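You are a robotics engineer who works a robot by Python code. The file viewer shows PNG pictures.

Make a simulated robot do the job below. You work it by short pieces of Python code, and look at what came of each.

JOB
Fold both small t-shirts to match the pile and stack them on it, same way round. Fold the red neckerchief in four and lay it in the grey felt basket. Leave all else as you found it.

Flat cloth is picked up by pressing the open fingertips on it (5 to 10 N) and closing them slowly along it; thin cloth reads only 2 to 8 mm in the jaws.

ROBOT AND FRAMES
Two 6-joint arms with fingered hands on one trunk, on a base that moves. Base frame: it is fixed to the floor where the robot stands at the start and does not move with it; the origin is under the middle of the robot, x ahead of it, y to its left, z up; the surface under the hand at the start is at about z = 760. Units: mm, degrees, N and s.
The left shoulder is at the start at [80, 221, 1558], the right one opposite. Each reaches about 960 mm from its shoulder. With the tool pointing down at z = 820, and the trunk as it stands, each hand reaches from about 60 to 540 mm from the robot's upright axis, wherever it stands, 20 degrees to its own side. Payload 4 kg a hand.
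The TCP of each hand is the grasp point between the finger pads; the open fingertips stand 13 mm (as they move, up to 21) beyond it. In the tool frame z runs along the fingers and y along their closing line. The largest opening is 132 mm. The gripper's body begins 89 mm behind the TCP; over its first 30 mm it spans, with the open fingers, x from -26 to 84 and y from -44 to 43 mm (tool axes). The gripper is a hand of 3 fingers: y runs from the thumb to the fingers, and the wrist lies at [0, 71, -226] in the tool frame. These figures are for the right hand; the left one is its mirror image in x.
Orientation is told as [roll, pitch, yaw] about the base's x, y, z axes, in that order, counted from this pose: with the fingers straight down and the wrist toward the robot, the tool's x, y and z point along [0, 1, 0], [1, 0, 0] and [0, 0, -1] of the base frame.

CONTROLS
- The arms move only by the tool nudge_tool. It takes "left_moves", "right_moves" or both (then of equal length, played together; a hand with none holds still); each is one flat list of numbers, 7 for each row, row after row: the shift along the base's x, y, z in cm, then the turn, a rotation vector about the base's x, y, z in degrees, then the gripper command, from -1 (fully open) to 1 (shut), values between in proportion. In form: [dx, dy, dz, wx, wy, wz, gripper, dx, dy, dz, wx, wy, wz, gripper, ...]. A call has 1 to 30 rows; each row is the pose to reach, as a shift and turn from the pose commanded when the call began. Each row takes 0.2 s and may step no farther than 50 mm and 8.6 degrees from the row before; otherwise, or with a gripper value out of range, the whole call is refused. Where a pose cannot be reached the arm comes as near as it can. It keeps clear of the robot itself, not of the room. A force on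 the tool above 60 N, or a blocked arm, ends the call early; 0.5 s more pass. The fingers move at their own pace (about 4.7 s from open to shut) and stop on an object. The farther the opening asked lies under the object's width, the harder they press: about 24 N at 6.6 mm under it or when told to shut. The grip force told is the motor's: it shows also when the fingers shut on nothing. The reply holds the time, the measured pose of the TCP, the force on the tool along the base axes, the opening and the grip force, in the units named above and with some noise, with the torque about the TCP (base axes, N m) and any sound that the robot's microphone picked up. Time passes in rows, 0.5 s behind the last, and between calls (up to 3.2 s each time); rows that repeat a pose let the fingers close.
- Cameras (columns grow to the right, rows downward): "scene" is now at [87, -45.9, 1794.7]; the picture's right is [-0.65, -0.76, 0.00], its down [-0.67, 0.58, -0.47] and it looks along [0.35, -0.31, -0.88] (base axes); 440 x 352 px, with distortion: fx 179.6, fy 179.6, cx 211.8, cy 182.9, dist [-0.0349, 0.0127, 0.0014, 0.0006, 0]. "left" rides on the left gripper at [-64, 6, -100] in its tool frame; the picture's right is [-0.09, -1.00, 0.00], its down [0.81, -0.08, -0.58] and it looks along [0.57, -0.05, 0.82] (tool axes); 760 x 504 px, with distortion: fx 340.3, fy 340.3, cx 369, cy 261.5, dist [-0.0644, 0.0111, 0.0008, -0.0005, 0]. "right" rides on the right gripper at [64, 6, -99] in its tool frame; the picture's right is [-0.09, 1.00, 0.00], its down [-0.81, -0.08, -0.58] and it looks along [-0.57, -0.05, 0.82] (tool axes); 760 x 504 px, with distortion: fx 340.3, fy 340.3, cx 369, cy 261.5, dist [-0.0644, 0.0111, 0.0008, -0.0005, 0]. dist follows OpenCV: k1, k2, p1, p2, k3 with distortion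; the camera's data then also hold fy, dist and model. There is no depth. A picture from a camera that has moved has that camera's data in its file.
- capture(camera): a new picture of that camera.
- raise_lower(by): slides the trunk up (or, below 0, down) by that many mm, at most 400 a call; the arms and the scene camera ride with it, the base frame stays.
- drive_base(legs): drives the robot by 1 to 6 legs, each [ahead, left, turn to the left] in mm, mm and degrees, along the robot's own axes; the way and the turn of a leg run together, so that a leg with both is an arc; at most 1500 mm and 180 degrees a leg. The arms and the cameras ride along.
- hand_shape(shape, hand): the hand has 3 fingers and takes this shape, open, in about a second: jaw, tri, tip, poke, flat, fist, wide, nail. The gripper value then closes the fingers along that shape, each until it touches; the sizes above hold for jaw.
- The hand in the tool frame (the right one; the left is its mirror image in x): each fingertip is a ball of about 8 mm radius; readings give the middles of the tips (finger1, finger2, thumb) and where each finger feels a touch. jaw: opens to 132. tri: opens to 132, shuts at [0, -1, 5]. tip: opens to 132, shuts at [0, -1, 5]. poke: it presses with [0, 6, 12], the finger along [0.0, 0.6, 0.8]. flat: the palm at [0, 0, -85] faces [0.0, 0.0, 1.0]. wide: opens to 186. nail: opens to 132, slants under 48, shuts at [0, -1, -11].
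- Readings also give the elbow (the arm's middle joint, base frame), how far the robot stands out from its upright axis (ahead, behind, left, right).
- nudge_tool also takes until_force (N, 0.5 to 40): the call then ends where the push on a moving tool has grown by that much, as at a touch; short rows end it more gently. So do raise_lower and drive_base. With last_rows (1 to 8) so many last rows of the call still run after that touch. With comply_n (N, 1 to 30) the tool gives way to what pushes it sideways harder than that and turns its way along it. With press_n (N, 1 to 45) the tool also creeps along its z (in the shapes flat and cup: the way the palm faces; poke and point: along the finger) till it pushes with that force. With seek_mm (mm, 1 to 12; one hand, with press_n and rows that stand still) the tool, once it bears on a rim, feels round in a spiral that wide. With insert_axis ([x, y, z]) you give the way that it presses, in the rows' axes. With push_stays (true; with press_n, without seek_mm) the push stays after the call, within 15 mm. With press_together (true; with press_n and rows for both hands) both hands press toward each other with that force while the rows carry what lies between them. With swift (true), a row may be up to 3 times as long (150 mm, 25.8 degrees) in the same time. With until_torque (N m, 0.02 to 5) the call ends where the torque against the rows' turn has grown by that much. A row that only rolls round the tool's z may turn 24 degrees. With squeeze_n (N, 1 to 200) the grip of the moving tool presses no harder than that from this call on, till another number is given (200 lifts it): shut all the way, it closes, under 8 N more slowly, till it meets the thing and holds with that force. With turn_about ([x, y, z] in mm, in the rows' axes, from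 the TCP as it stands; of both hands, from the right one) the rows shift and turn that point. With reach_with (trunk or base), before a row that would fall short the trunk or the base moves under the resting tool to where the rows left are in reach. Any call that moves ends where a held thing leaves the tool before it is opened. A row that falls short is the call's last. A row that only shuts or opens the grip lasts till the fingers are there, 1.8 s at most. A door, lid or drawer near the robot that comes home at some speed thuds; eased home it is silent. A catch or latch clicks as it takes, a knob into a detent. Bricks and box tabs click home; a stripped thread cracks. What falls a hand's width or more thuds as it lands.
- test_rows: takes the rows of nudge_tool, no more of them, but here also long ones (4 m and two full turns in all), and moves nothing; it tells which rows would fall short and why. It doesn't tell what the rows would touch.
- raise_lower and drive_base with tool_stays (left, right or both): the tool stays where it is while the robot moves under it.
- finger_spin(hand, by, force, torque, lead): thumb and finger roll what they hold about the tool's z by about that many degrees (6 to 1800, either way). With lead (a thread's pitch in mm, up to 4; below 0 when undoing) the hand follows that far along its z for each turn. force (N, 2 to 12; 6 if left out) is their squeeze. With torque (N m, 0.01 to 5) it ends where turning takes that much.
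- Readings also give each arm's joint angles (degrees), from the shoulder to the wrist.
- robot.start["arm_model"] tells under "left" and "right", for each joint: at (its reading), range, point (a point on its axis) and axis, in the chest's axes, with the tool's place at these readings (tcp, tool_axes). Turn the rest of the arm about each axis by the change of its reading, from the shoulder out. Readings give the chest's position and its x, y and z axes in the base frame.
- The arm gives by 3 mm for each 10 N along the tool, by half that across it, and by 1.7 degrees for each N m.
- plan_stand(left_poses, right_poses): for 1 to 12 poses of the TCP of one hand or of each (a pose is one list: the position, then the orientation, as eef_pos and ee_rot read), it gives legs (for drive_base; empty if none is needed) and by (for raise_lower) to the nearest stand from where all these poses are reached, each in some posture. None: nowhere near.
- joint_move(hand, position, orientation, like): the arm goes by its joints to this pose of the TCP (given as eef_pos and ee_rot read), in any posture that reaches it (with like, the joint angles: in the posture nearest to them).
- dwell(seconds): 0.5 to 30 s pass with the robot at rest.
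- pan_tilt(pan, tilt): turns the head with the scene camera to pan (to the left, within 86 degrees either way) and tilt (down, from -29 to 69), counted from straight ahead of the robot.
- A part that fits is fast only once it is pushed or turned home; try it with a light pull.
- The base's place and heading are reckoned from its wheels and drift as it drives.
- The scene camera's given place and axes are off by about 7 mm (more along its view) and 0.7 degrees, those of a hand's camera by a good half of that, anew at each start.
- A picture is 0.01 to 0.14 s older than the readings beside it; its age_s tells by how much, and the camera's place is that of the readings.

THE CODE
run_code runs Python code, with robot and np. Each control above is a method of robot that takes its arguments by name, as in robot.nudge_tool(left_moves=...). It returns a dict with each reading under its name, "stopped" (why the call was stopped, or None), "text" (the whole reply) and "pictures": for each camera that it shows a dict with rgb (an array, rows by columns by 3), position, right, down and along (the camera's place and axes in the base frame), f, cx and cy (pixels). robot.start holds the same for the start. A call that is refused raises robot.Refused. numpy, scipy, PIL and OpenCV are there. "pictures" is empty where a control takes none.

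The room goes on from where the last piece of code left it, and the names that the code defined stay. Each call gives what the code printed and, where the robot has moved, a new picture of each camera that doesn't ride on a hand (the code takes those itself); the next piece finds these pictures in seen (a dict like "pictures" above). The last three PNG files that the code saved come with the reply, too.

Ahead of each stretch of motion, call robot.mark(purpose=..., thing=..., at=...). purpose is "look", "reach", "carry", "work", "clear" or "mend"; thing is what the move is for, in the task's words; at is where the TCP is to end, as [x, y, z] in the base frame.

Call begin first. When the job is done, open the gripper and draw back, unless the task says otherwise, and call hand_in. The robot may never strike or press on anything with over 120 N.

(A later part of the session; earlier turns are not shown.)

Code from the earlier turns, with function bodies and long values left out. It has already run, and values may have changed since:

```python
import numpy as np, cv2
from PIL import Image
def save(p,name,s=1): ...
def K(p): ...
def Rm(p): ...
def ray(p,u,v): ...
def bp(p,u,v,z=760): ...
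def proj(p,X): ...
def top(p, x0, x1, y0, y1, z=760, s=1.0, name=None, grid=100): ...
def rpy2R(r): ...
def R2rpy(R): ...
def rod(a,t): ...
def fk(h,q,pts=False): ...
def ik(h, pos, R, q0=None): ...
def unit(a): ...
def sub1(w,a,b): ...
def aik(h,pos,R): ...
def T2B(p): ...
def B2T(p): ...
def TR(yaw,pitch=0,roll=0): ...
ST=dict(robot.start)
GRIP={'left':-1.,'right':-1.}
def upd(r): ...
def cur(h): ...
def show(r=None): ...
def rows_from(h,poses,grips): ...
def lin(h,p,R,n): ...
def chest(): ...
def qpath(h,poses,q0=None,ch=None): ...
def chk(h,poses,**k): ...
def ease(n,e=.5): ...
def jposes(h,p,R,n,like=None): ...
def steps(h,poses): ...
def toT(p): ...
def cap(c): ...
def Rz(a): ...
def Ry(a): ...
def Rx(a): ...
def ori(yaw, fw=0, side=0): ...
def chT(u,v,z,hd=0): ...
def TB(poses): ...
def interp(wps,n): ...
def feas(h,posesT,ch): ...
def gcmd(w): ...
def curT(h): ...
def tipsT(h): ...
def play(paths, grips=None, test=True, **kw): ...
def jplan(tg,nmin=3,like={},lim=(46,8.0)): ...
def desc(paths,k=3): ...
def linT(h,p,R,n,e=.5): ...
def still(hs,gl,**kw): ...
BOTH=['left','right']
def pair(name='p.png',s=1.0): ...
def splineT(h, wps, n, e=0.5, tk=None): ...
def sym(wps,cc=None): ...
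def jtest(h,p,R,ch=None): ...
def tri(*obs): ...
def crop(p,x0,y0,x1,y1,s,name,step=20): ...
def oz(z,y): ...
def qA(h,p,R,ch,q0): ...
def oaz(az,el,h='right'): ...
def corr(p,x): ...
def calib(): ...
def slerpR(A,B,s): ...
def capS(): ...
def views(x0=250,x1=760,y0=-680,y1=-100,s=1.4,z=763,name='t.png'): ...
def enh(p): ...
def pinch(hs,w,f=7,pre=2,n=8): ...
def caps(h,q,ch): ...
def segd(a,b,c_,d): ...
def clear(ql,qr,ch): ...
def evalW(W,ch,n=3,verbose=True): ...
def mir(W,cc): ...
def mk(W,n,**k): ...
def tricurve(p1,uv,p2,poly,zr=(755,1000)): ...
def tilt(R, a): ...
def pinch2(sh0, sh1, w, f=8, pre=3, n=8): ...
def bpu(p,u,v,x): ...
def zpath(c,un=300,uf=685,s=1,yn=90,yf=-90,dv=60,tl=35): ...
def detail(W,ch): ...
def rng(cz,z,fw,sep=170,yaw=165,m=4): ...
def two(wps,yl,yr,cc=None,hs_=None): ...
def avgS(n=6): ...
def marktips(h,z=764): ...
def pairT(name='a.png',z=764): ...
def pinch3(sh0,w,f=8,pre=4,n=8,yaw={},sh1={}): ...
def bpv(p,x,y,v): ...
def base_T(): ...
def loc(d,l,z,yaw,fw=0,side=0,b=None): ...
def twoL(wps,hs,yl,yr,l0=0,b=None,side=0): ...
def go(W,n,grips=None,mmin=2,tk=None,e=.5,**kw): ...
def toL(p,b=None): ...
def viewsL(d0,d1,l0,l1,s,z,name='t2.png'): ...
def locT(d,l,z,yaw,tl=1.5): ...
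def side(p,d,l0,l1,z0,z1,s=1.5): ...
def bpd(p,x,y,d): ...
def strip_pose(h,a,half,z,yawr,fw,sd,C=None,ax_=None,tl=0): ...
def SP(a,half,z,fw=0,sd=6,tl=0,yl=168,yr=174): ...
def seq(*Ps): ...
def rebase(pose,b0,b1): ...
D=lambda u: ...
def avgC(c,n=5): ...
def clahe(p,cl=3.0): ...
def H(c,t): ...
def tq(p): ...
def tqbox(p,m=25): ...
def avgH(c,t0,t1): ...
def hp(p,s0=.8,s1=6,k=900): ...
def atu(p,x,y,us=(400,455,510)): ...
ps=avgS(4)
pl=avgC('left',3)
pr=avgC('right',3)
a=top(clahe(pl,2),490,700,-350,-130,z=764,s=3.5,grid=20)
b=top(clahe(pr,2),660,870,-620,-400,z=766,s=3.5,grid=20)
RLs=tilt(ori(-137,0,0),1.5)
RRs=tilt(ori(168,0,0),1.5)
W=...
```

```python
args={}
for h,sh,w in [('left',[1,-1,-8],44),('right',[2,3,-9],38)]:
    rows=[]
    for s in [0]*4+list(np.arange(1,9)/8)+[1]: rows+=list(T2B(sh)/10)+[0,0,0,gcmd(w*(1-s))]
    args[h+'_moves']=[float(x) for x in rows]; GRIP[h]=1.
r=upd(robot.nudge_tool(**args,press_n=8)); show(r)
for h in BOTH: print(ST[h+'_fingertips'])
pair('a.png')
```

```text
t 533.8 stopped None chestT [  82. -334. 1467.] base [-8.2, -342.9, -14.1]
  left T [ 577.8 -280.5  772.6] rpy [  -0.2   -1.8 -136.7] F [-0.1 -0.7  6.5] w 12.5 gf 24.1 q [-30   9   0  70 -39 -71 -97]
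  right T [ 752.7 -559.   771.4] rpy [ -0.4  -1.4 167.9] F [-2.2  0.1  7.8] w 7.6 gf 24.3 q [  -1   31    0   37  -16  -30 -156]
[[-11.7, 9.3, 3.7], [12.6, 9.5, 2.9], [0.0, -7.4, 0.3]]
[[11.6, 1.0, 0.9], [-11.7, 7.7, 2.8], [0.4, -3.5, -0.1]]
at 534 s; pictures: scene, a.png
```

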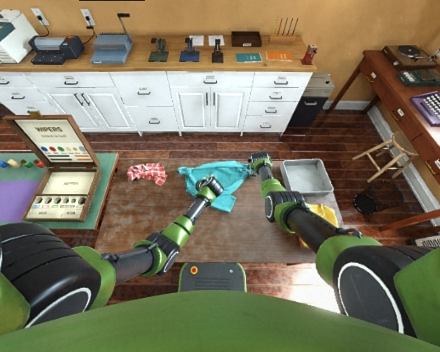

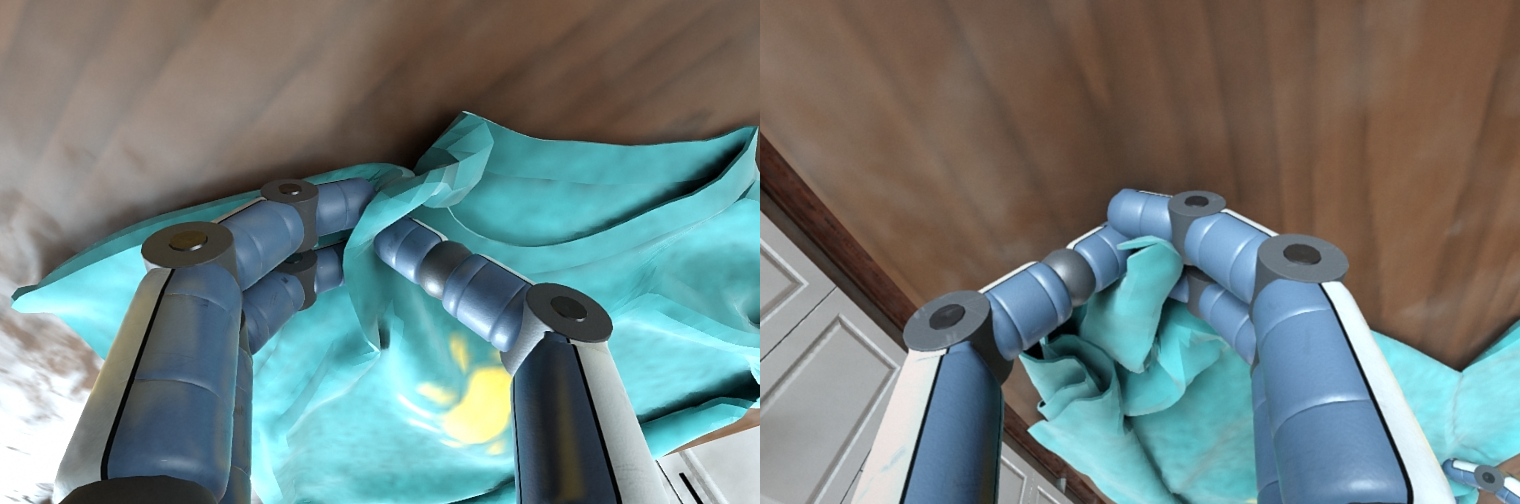

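```python
robot.mark(purpose='work',thing='turquoise t-shirt',at=T2B([780,-505,1150]).tolist())
W={'left':[(np.array([590,-274,820.]),ori(-140,2,0)),(np.array([675,-215,980.]),ori(-156,14,0)),(np.array([770,-172,1150.]),ori(-170,28,0))],
   'right':[(np.array([753,-556,815.]),ori(167,2,0)),(np.array([762,-535,980.]),ori(164,14,3)),(np.array([770,-508,1150.]),ori(162,28,4))]}
print(evalW(W,chest()))
go(W,18)
ps=avgS(6); pl=avgC('left',2); pr=avgC('right',2)
Image.fromarray(side(toL(clahe(ps,2)),692,-290,290,700,1230,s=2.0)).save('s.png')
Image.fromarray(np.hstack([clahe(pl,2)['rgb'],clahe(pr,2)['rgb']])).save('a.png')
```

```text
({'left': 11, 'right': 15}, 118)
left min margin 11 max step 5 end q [  -9.   20.    0.  110.  -17.  -64. -161.]
right min margin 15 max step 7 end q [  -7.   20.    0.  110.  -18.  -66. -152.]
  rows 18 steps [30.6  3.2]
t 538.1 stopped None chestT [  84. -334. 1467.] base [-8.1, -342.9, -14.1]
  left T [ 770.3 -171.5 1146.7] rpy [   5.5   27.5 -168.8] F [-1.1 -1.9 -2.1] w 9.9 gf 24.1 q [  -9   19    0  111  -16  -64 -161]
  right T [ 769.3 -507.7 1146.9] rpy [-12.9  25.  158.2] F [-1.8 -2.4 -1.2] w 5.6 gf 24.2 q [  -8   19    0  111  -19  -66 -152]
at 539 s; pictures: scene, s.png, a.png
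```

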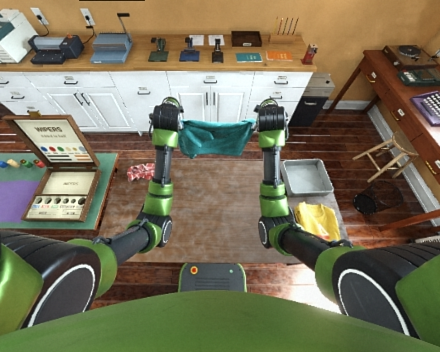

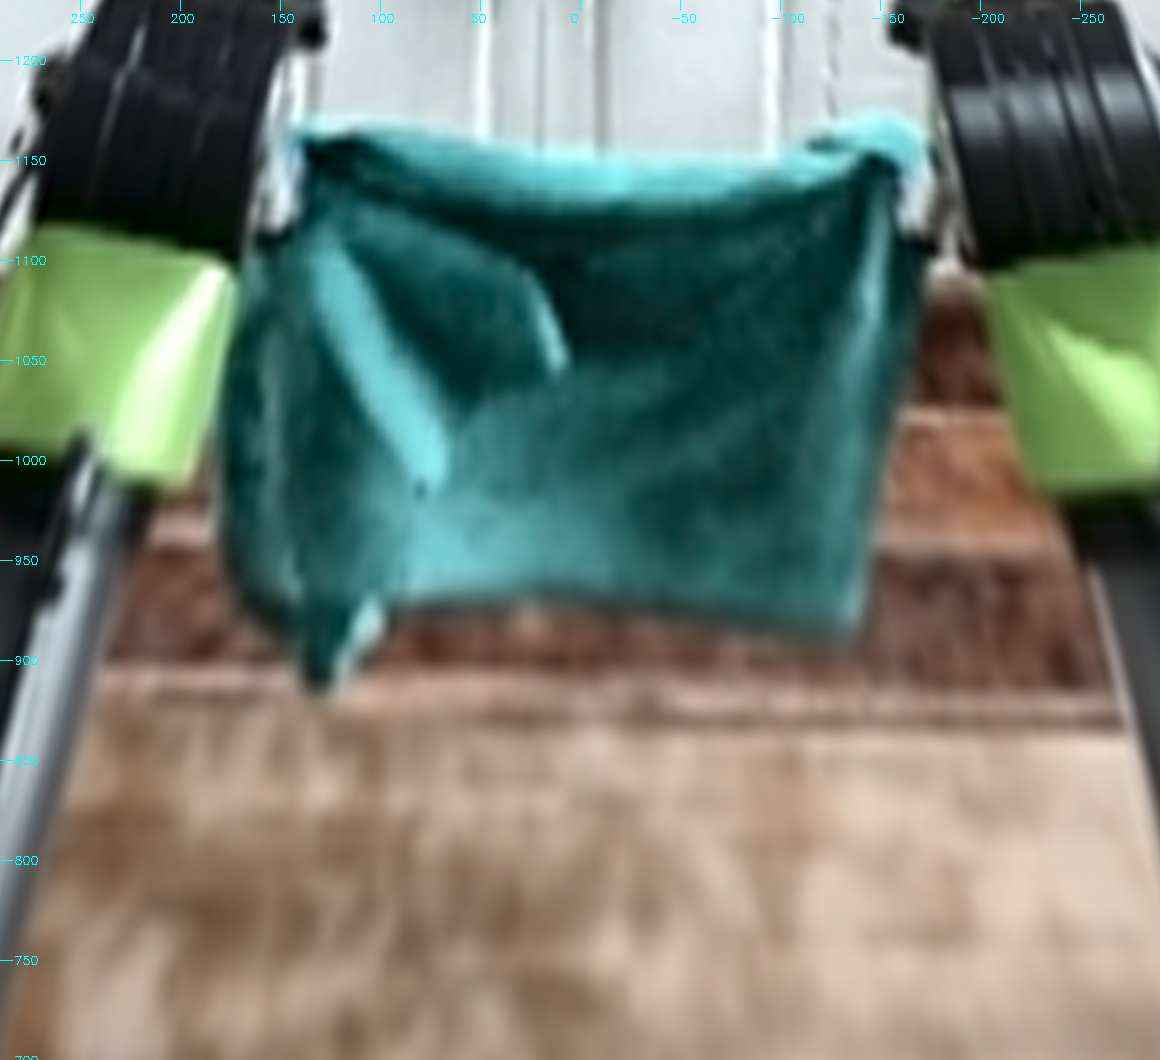

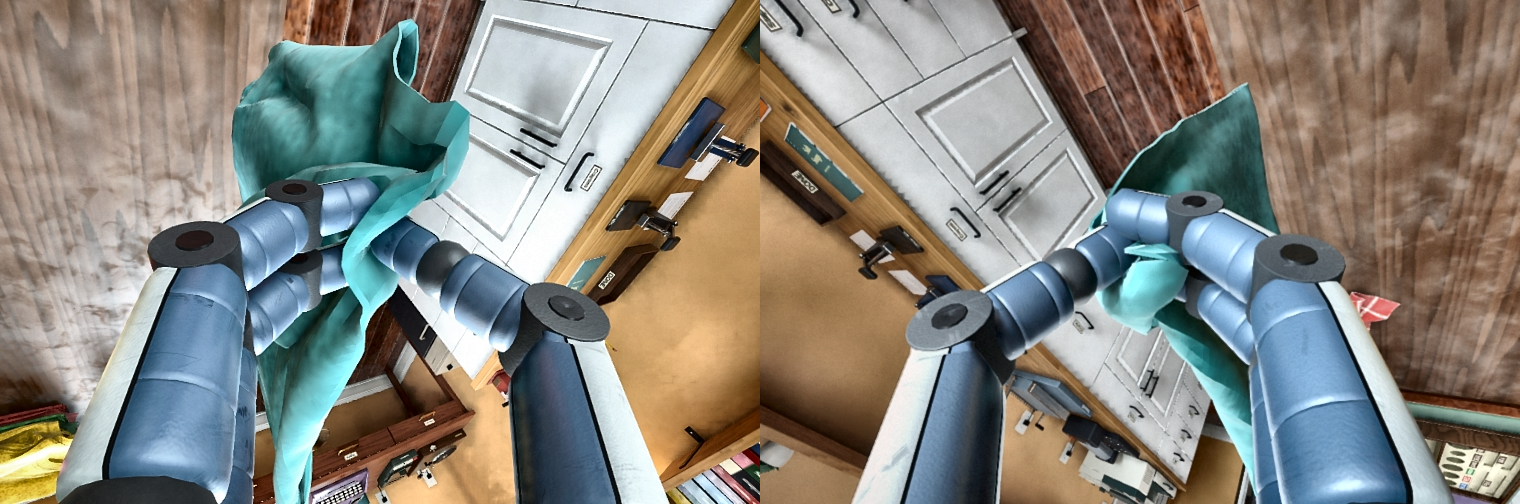

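```python
pl=avgC('left',6); pr=avgC('right',4); ps=avgS(10)
crop(clahe(pl,4),200,0,500,240,4,'a.png'); crop(clahe(ps,3),165,105,275,170,11,'s.png',step=10);
print(tri((ps,249,155),(pr,489,84)), ps['position'])
```

```text
(array([ 757.6, -500.4,  951.5]), [13.6, 13.6]) [ 181.27714784 -325.70996947 1707.92079934]
at 539 s; pictures: a.png, s.png
```

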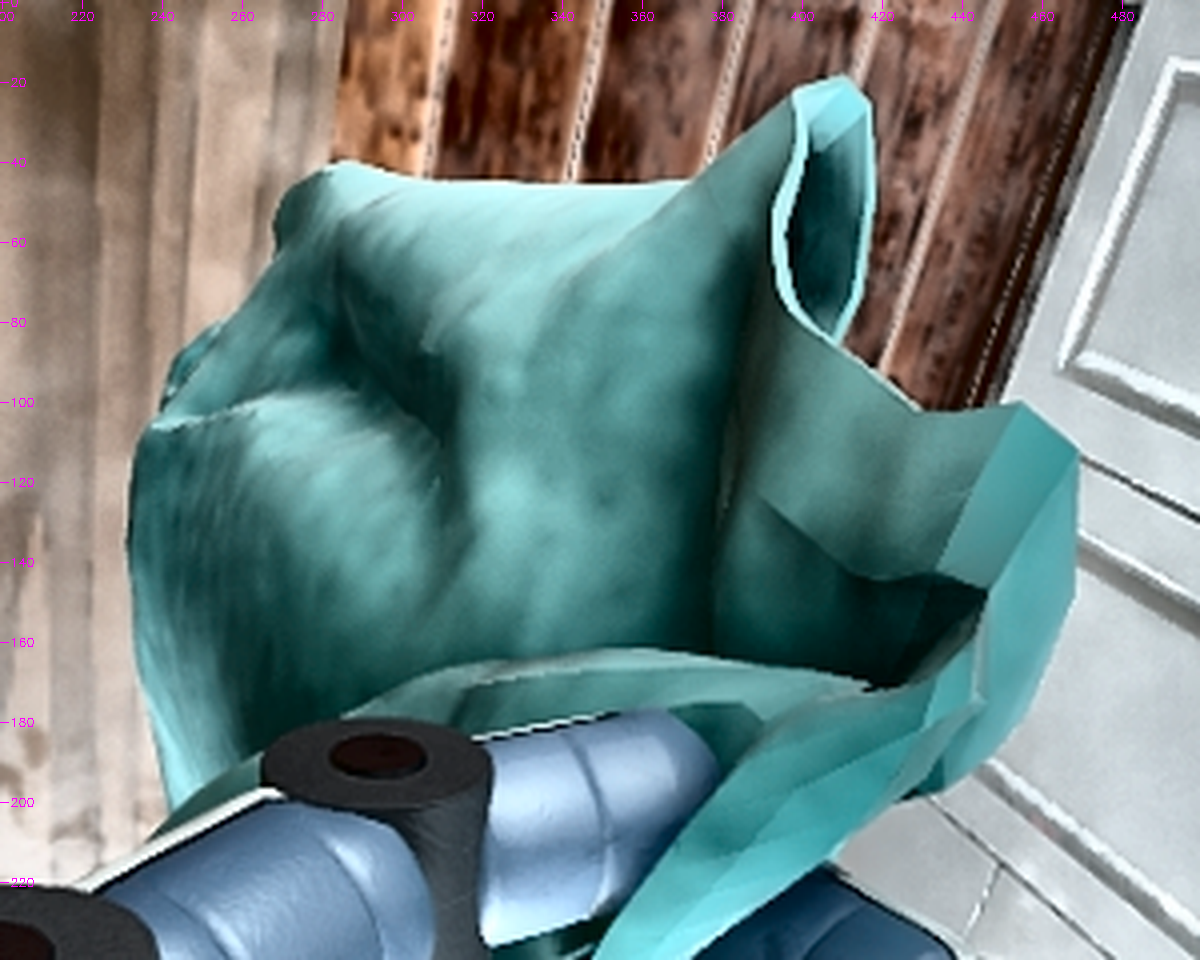

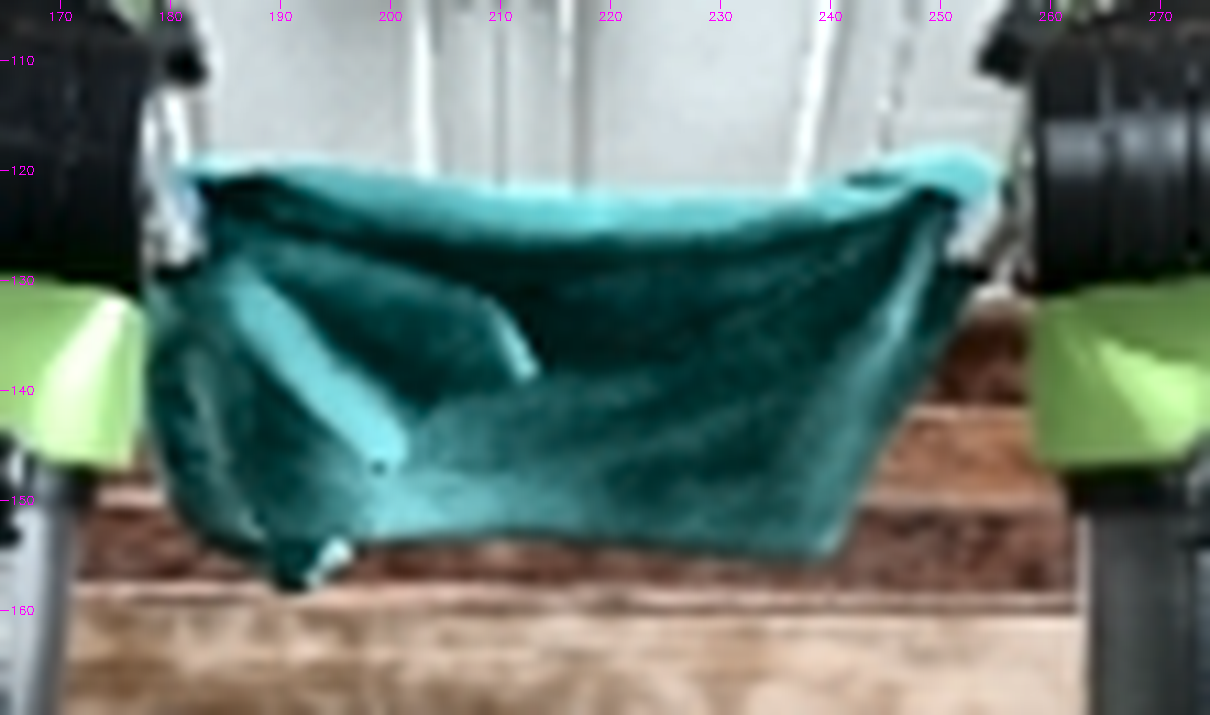

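```python
robot.mark(purpose='work',thing='turquoise t-shirt',at=T2B([470,-510,795]).tolist())
W=twoL([(688,1045,24),(620,985,20),(510,895,13),(395,798,6)],[170,171,172,173],-170,[162,162,163,164],l0=-8)
print(evalW(W,chest()))
go(W,17,e=.3)
views(400,850,-600,-50,1.3,765,'t2.png'); ps=avgS(4); top(clahe(ps,2),380,860,-650,0,z=765,s=1.8,name='s.png',grid=50); pair('a.png')
```

```text
({'left': 15, 'right': 23}, 155)
left min margin 12 max step 4 end q [ -17.  -22.    0.  103.  -28.  -42. -138.]
right min margin 21 max step 4 end q [ -15.  -21.    0.  103.  -30.  -44. -134.]
  rows 17 steps [35.6  1.7]
t 542.8 stopped None chestT [  81. -334. 1467.] base [-8.2, -342.9, -14.1]
  left T [ 471.2 -166.6  798.5] rpy [   0.8    6.2 -169.5] F [ 0.  -0.5  0. ] w 9.9 gf 23.8 q [ -18  -22    0  103  -29  -42 -137]
  right T [ 473.6 -512.6  798.5] rpy [ -1.8   5.8 164.1] F [-0.1 -0.3  0.1] w 5.6 gf 23.8 q [ -15  -22    0  103  -30  -44 -133]
at 543 s; pictures: scene, t2.png, s.png, a.png
```

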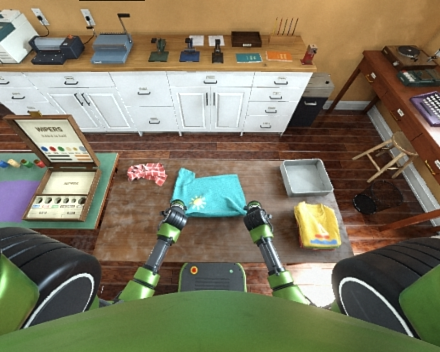

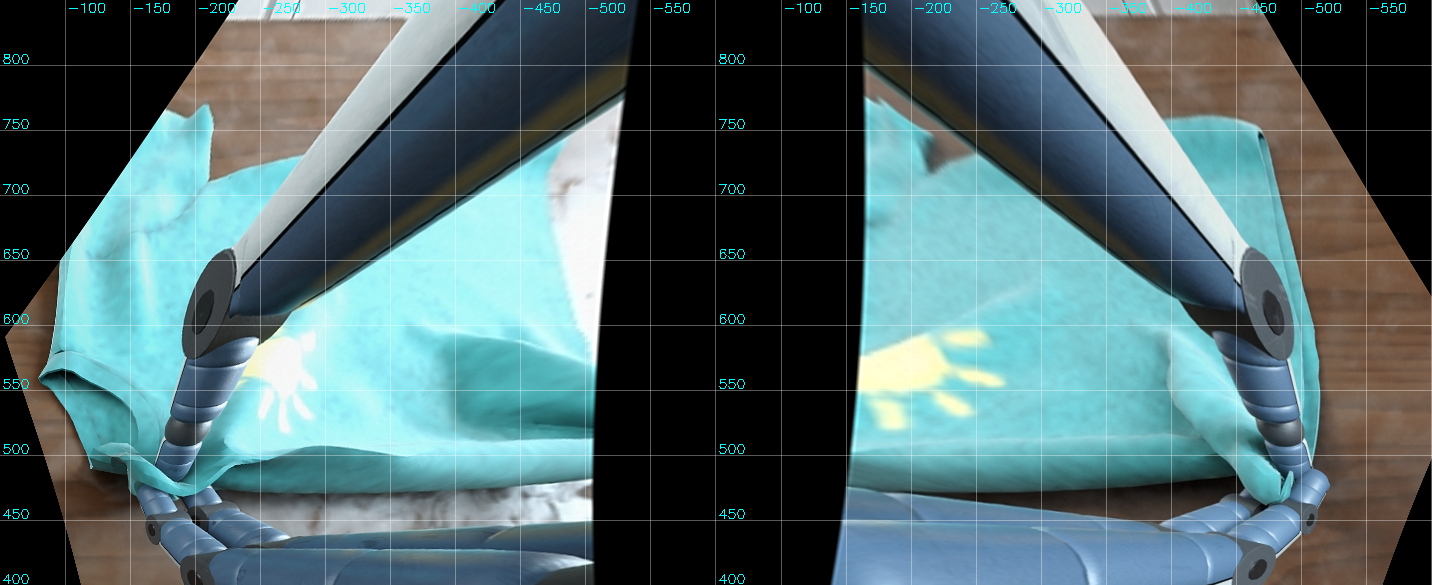

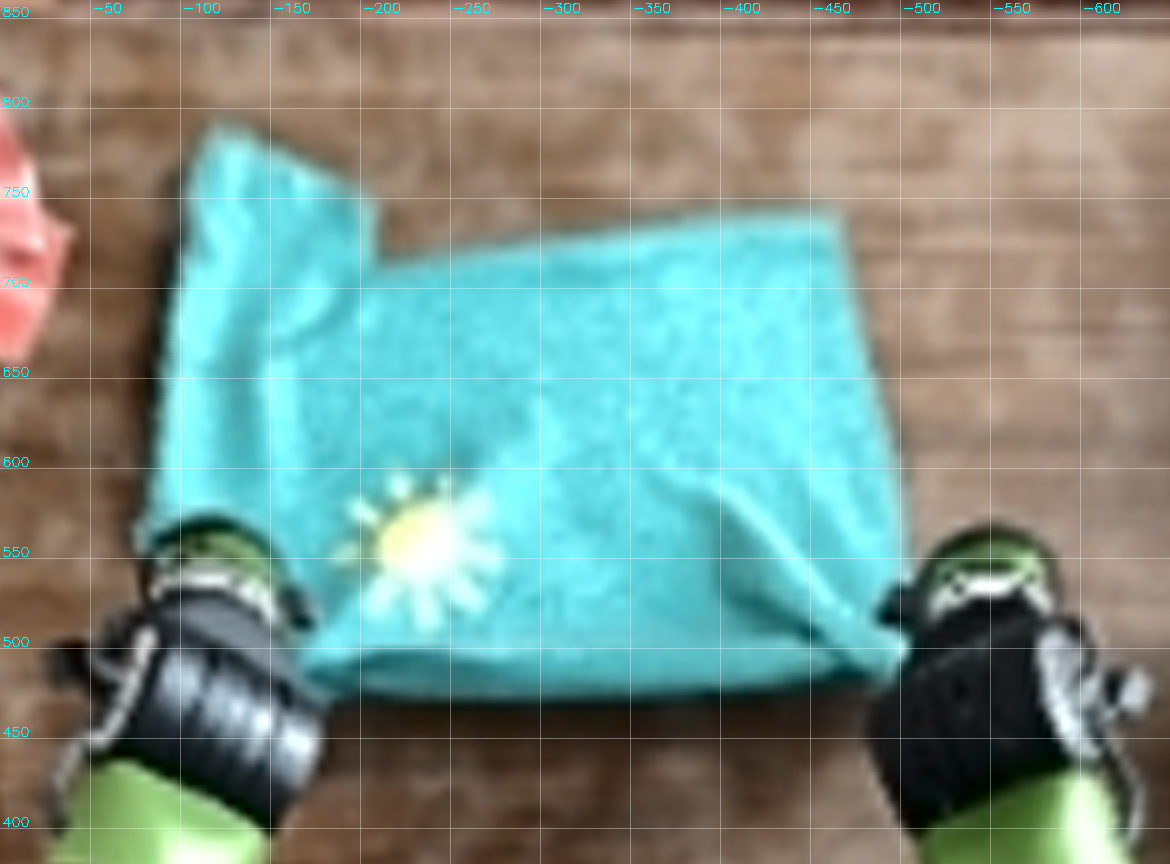

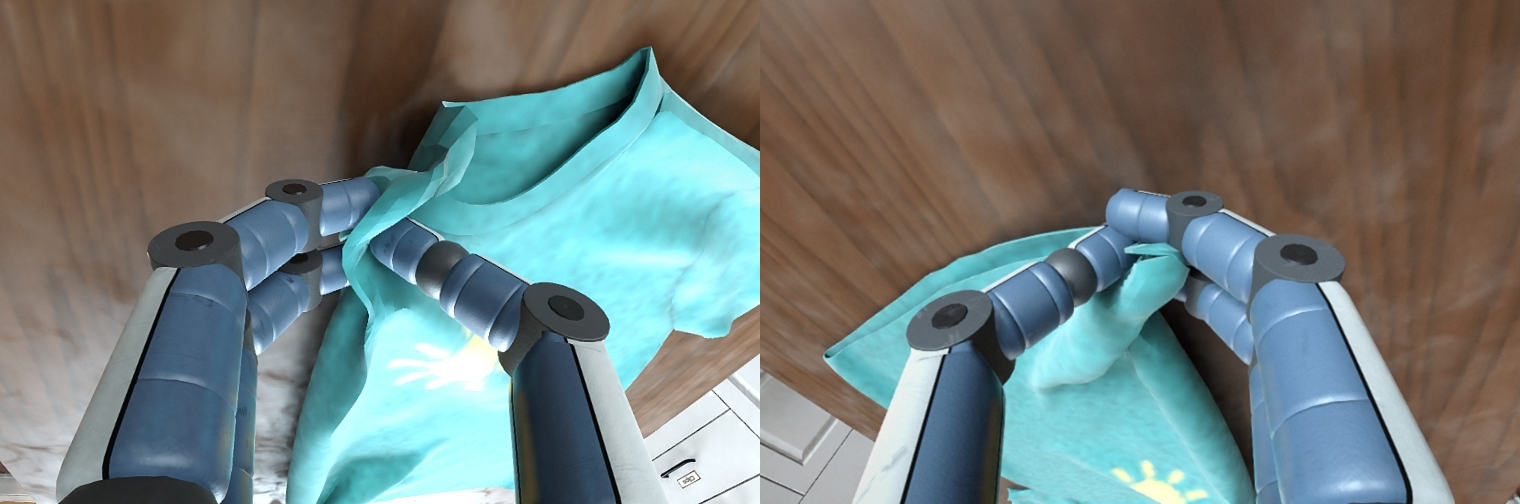

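```python
robot.mark(purpose='work',thing='turquoise t-shirt',at=T2B([456,-565,790]).tolist())
pR,RR=curT('right'); tg=np.array([456,-565,790.])
paths={'right':TB([(pR+(tg-pR)*s,RR) for s in (.1,.22,.36,.5,.64,.78,.9,1)])}
r=play(paths,{'right':1.},squeeze_n=3.5); show(r)
views(400,850,-620,-50,1.3,765,'t2.png'); ps=avgS(4); top(clahe(ps,2),380,860,-650,0,z=765,s=1.8,name='s.png',grid=50); pair('a.png')
```

```text
t 544.9 stopped None chestT [  81. -334. 1467.] base [-8.1, -342.9, -14.1]
  left T [ 471.2 -166.6  798.6] rpy [   0.8    6.2 -169.5] F [-0.1 -0.8  0.2] w 9.9 gf 23.9 q [ -17  -22    0  103  -29  -42 -137]
  right T [ 456.  -564.6  790.3] rpy [ -1.8   5.8 164.1] F [-0.7  0.6 -0.5] w 0.3 gf 3.5 q [  -2  -25    0  104  -20  -36 -150]
at 545 s; pictures: scene, t2.png, s.png, a.png
```

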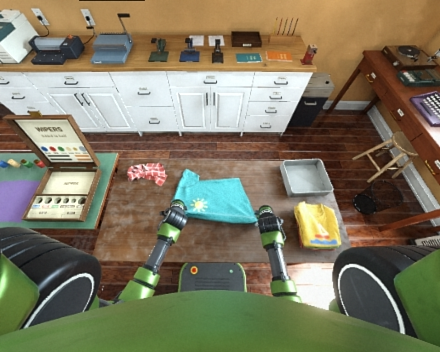

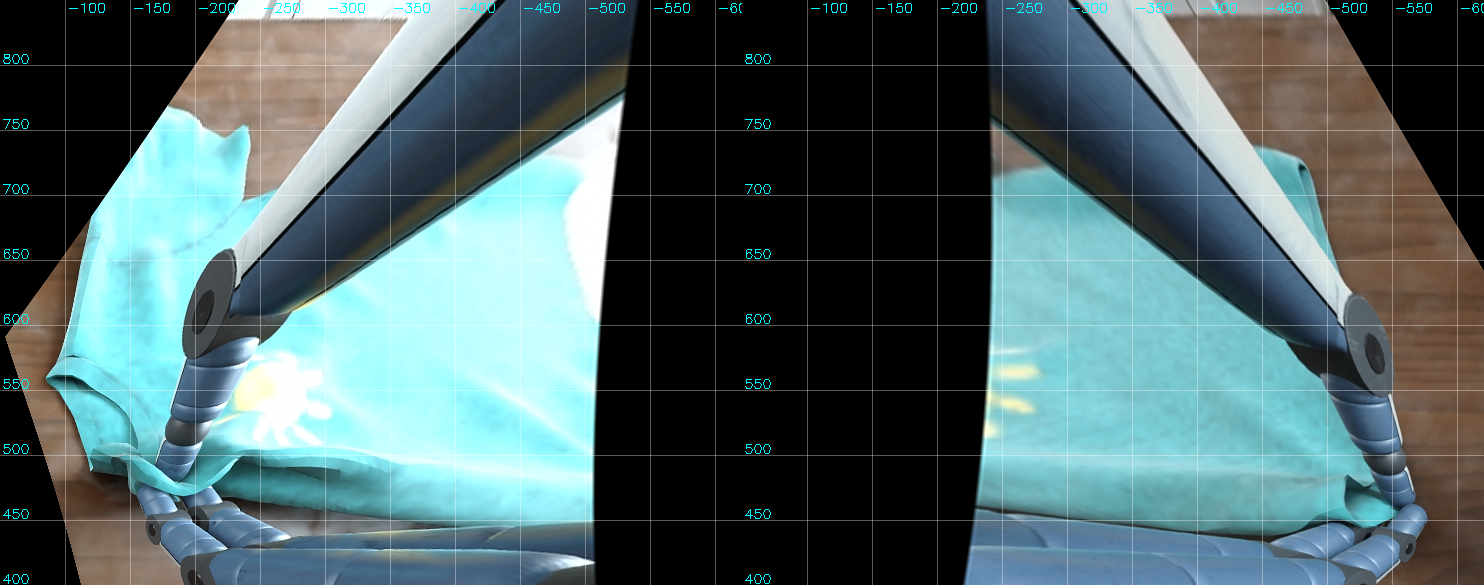

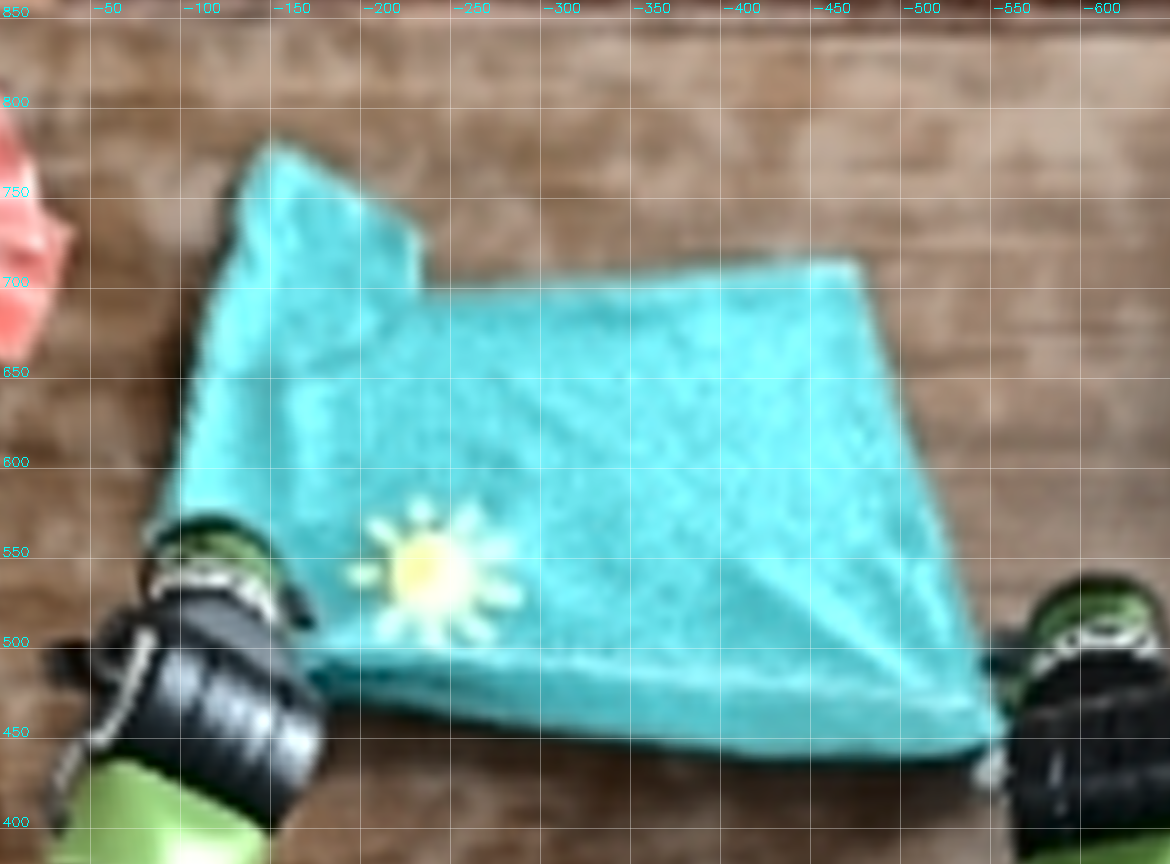

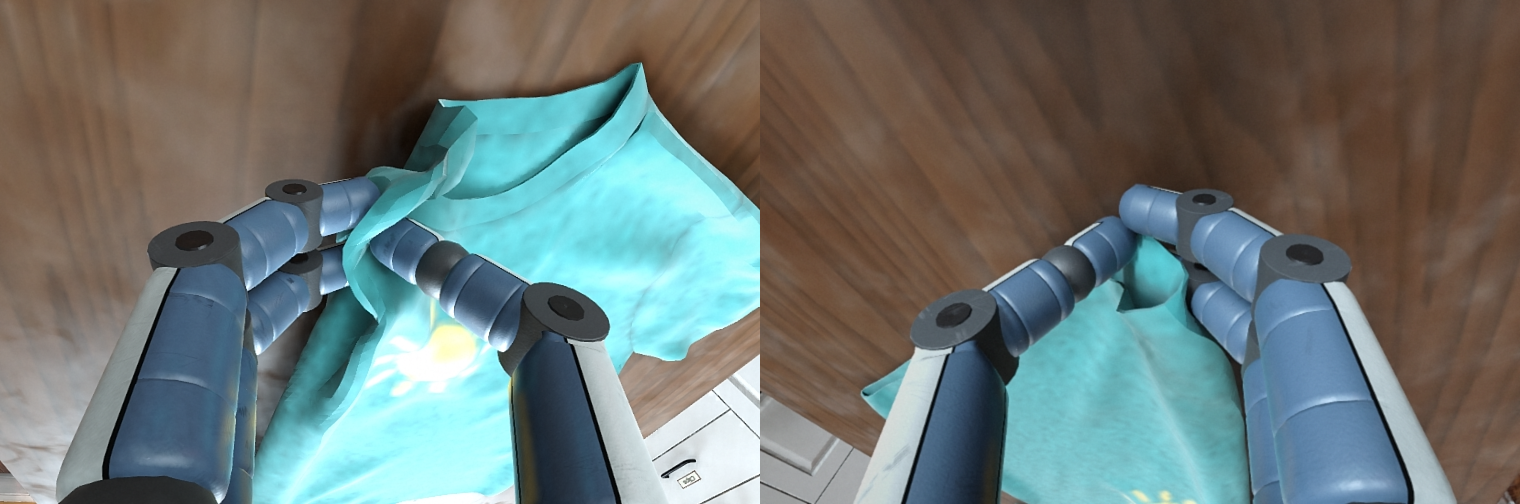

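```python
robot.mark(purpose='reach',thing='turquoise t-shirt hem',at=T2B([500,-535,850]).tolist())
pR,RR=curT('right')
paths={'right':TB([(pR+[0,-1,0],RR),(pR+[0,-4,2],RR),(pR+[2,-6,12],RR),(pR+[10,-3,32],ori(166,4,0)),(pR+[25,8,50],ori(169,2,0)),(pR+[38,18,58],ori(171,0,0))])}
r=play(paths,{'right':[gcmd(x) for x in (12,22,32,40,44,44)]},squeeze_n=200); show(r)
pr=avgC('right',3); ps=avgS(4)
top(clahe(pr,2),400,760,-620,-350,z=765,s=3,grid=20,name='t2.png'); top(clahe(ps,2),380,860,-650,0,z=765,s=1.8,name='s.png',grid=50); Image.fromarray(clahe(pr,2)['rgb']).resize((1520,1008),Image.LANCZOS).save('a.png')
```

```text
t 546.5 stopped None chestT [  81. -334. 1467.] base [-8.1, -342.9, -14.1]
  left T [ 471.7 -166.6  798.4] rpy [   0.8    6.2 -169.5] F [-0.3 -0.6  0.4] w 9.9 gf 24.2 q [ -17  -22    0  103  -29  -42 -137]
  right T [ 494.6 -546.7  848.2] rpy [1.00e-01 1.00e-01 1.71e+02] F [-0.7 -0.6 -0.5] w 43.9 gf 0.1 q [  -4  -18    0  110  -11  -53 -164]
at 547 s; pictures: scene, t2.png, s.png, a.png
```

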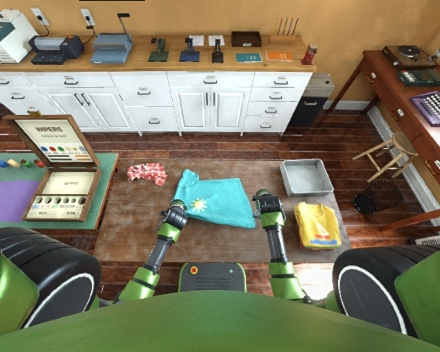

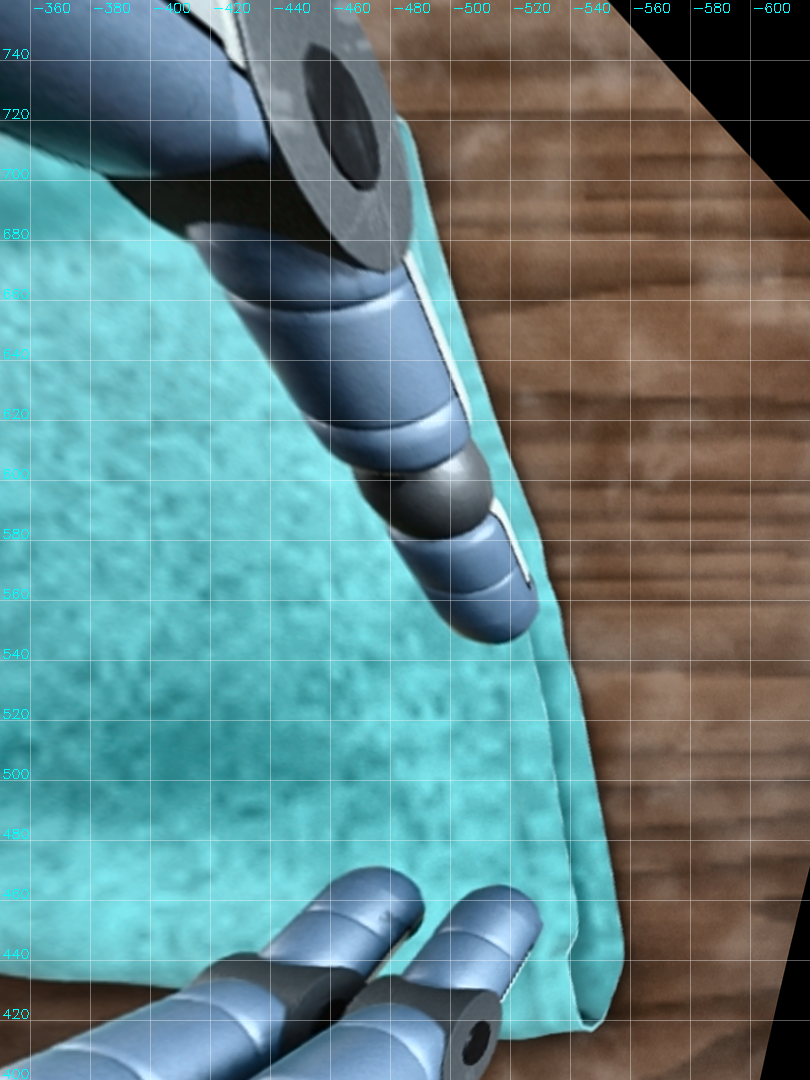

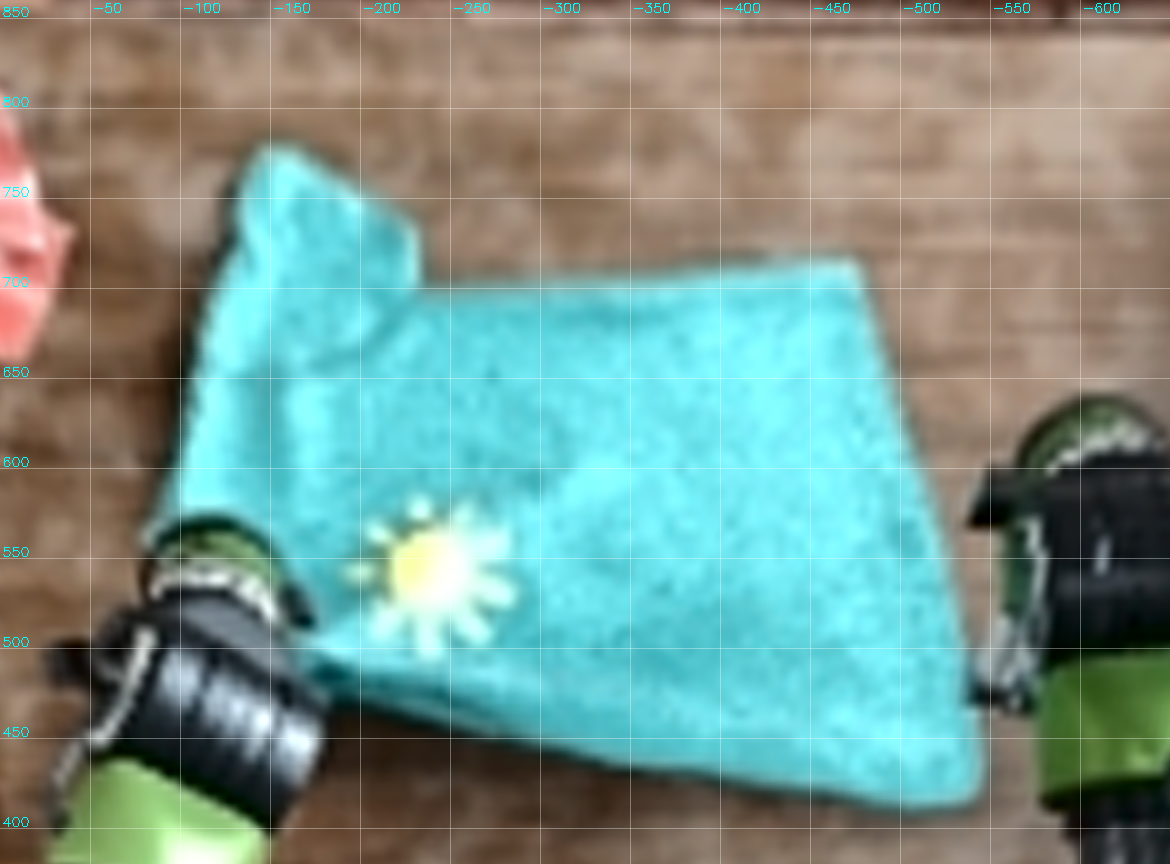

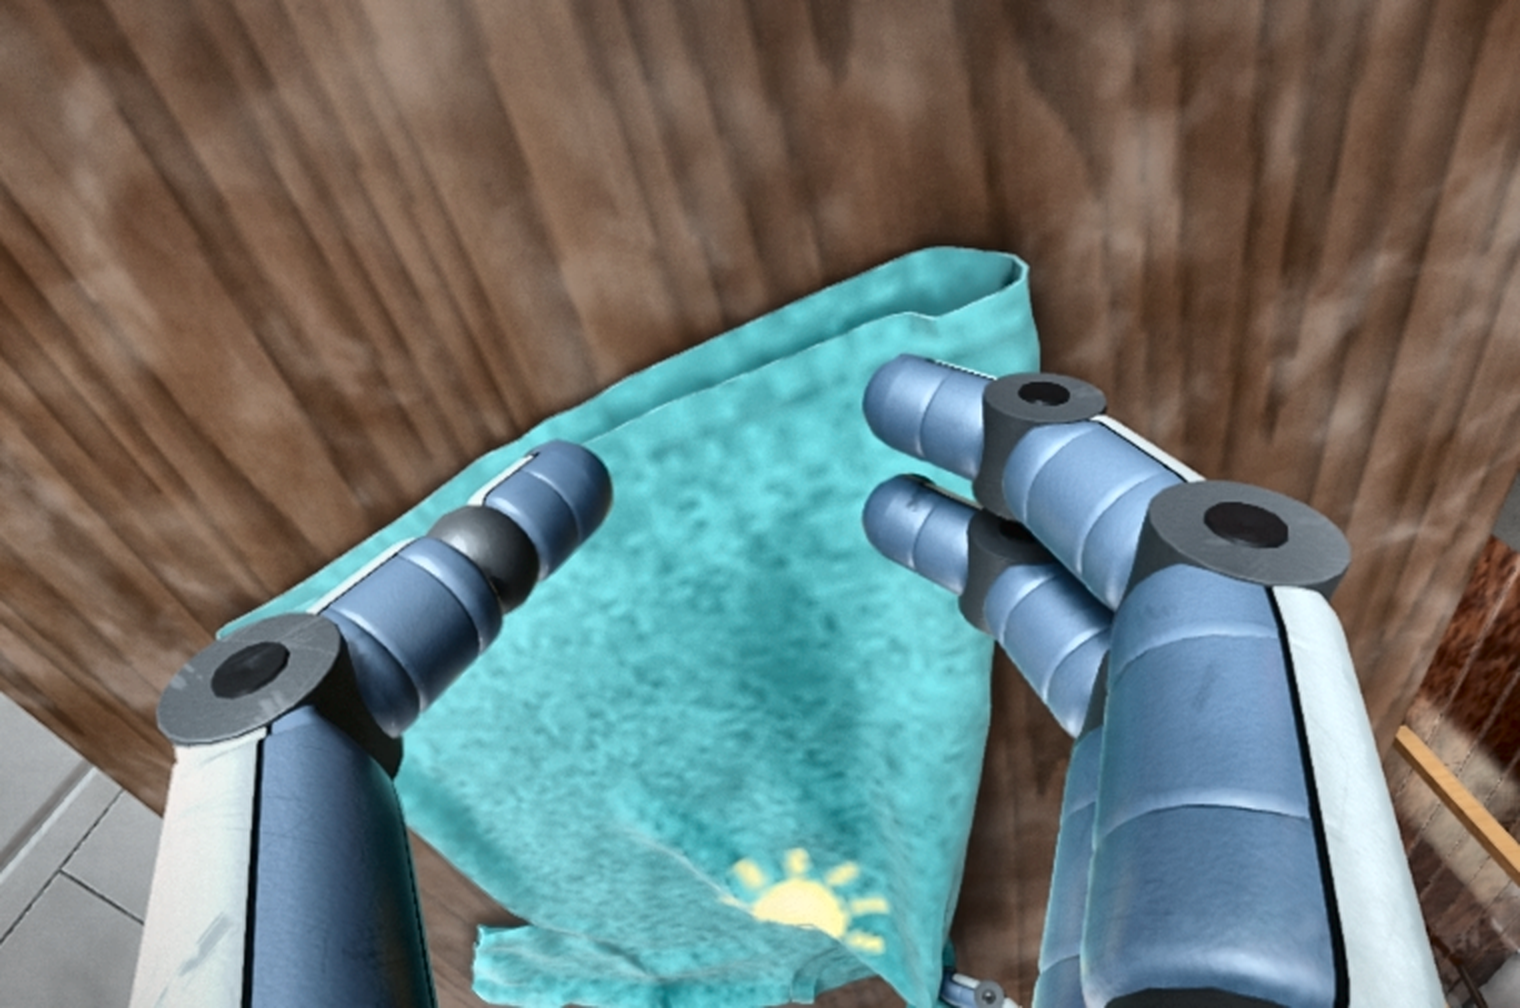

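```python
for y in (174,177,180): print(y,qA('right',np.array([490,-514,775.]),tilt(ori(y,0,0),1.5),chest(),None))
RRs=tilt(ori(176,0,0),1.5)
robot.mark(purpose='reach',thing='turquoise t-shirt hem',at=T2B([490,-514,775]).tolist())
go({'right':[(np.array([491,-520,815.]),RRs),(np.array([490,-514,783.]),RRs)]},4,grips={'right':gcmd(44)})
print(tipsT('right').round(1)); pairT('a.png')
```

```text
174 (array([  -9.76542435,  -14.87735934,    0.        ,   95.52207369,
        -14.04303503,  -44.19302054, -157.27343484]), np.float64(14.726565155052413))
177 (array([  -9.07077375,  -14.99831618,    0.        ,   95.62076829,
        -10.92917831,  -43.37933461, -162.41110991]), np.float64(9.588890091171464))
180 (array([  -8.36451156,  -15.08770877,    0.        ,   95.69336724,
         -7.66944103,  -42.76830347, -167.69254009]), np.float64(4.307459910360535))
right min margin 7 max step 4 end q [  -9.  -15.    0.   97.  -12.  -45. -161.]
  rows 4 steps [22.3  2.6]
t 547.8 stopped None chestT [  81. -334. 1467.] base [-8.1, -342.9, -14.1]
  left T [ 471.6 -166.5  798.5] rpy [   0.8    6.2 -169.5] F [ 0.  -0.5  0. ] w 9.9 gf 24.4 q [ -17  -22    0  103  -29  -42 -137]
  right T [ 489.9 -514.1  783. ] rpy [  0.   -1.6 176.1] F [-0.6 -0.4  0.3] w 43.9 gf 0.0 q [ -10  -16    0   98  -12  -45 -161]
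[[ 459.3 -524.   778.9]
 [ 461.  -500.4  779.5]
 [ 521.  -515.7  777.7]]
at 548 s; pictures: scene, a.png
```

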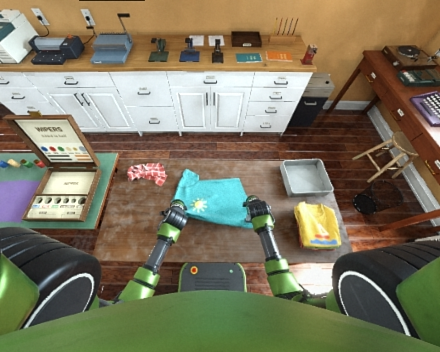

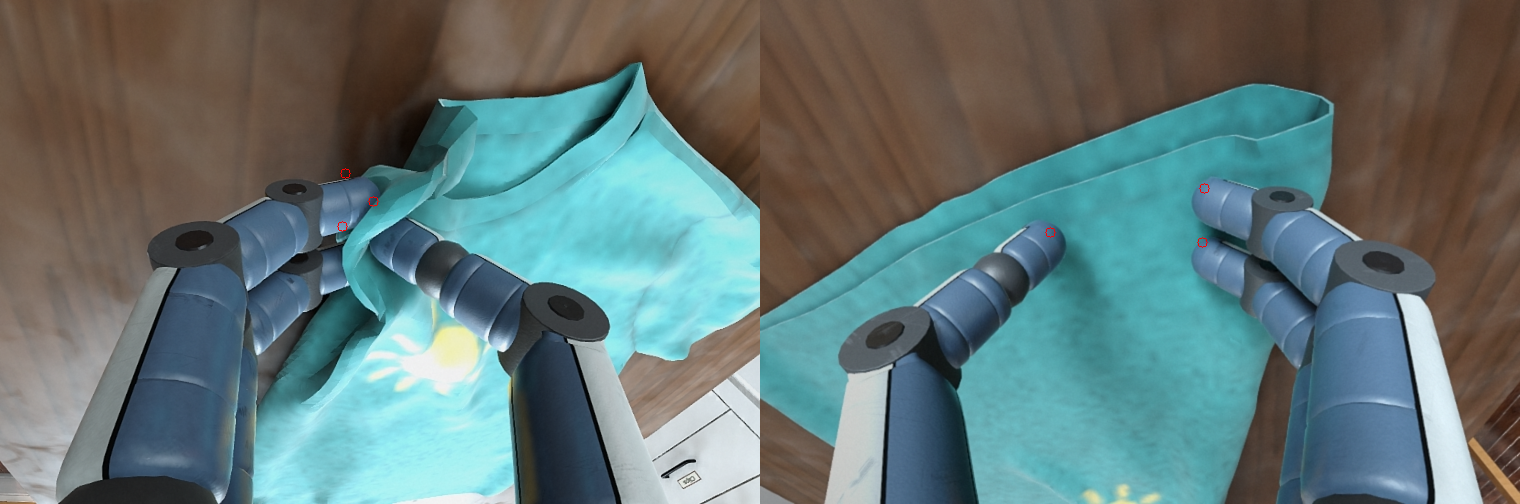

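```python
pinch3({'right':[0,1,-8]},44,f=8,pre=4,n=8)
assert ST['right_gripper_opening']>8 if 'right_gripper_opening' in ST else True
print([k for k in ST if 'right' in k])
pair('a.png')
```

```text
t 552.9 stopped None chestT [  80. -333. 1467.] base [-8.2, -342.9, -14.1]
  left T [ 471.  -166.4  798.8] rpy [   0.8    6.2 -169.5] F [-0.3 -0.6 -0.3] w 9.9 gf 23.9 q [ -17  -22    0  103  -29  -42 -137]
  right T [ 489.5 -512.9  773.1] rpy [-1.000e-01 -1.600e+00  1.761e+02] F [-1.6 -0.7  8.4] w 12.5 gf 24.3 q [ -10  -15    0   96  -12  -43 -160]
right [[11.5, 8.2, 2.8], [-11.4, 9.3, 2.5], [-0.2, -7.1, 0.2]]
['right_eef_pos', 'right_ee_rot', 'right_contact_force', 'right_wrist_torque', 'right_width', 'right_finger_force', 'right_shape', 'right_fingertips', 'right_joint angles', 'right_elbow', "right joints allow a turn about the tool's z of", 'right_mean force', 'stopped in row 13 (right hand)', 'stopped in row 3 (right hand)', 'right hand out of reach, approached as far as the arm can', 'right_touch']
at 553 s; pictures: scene, a.png
```

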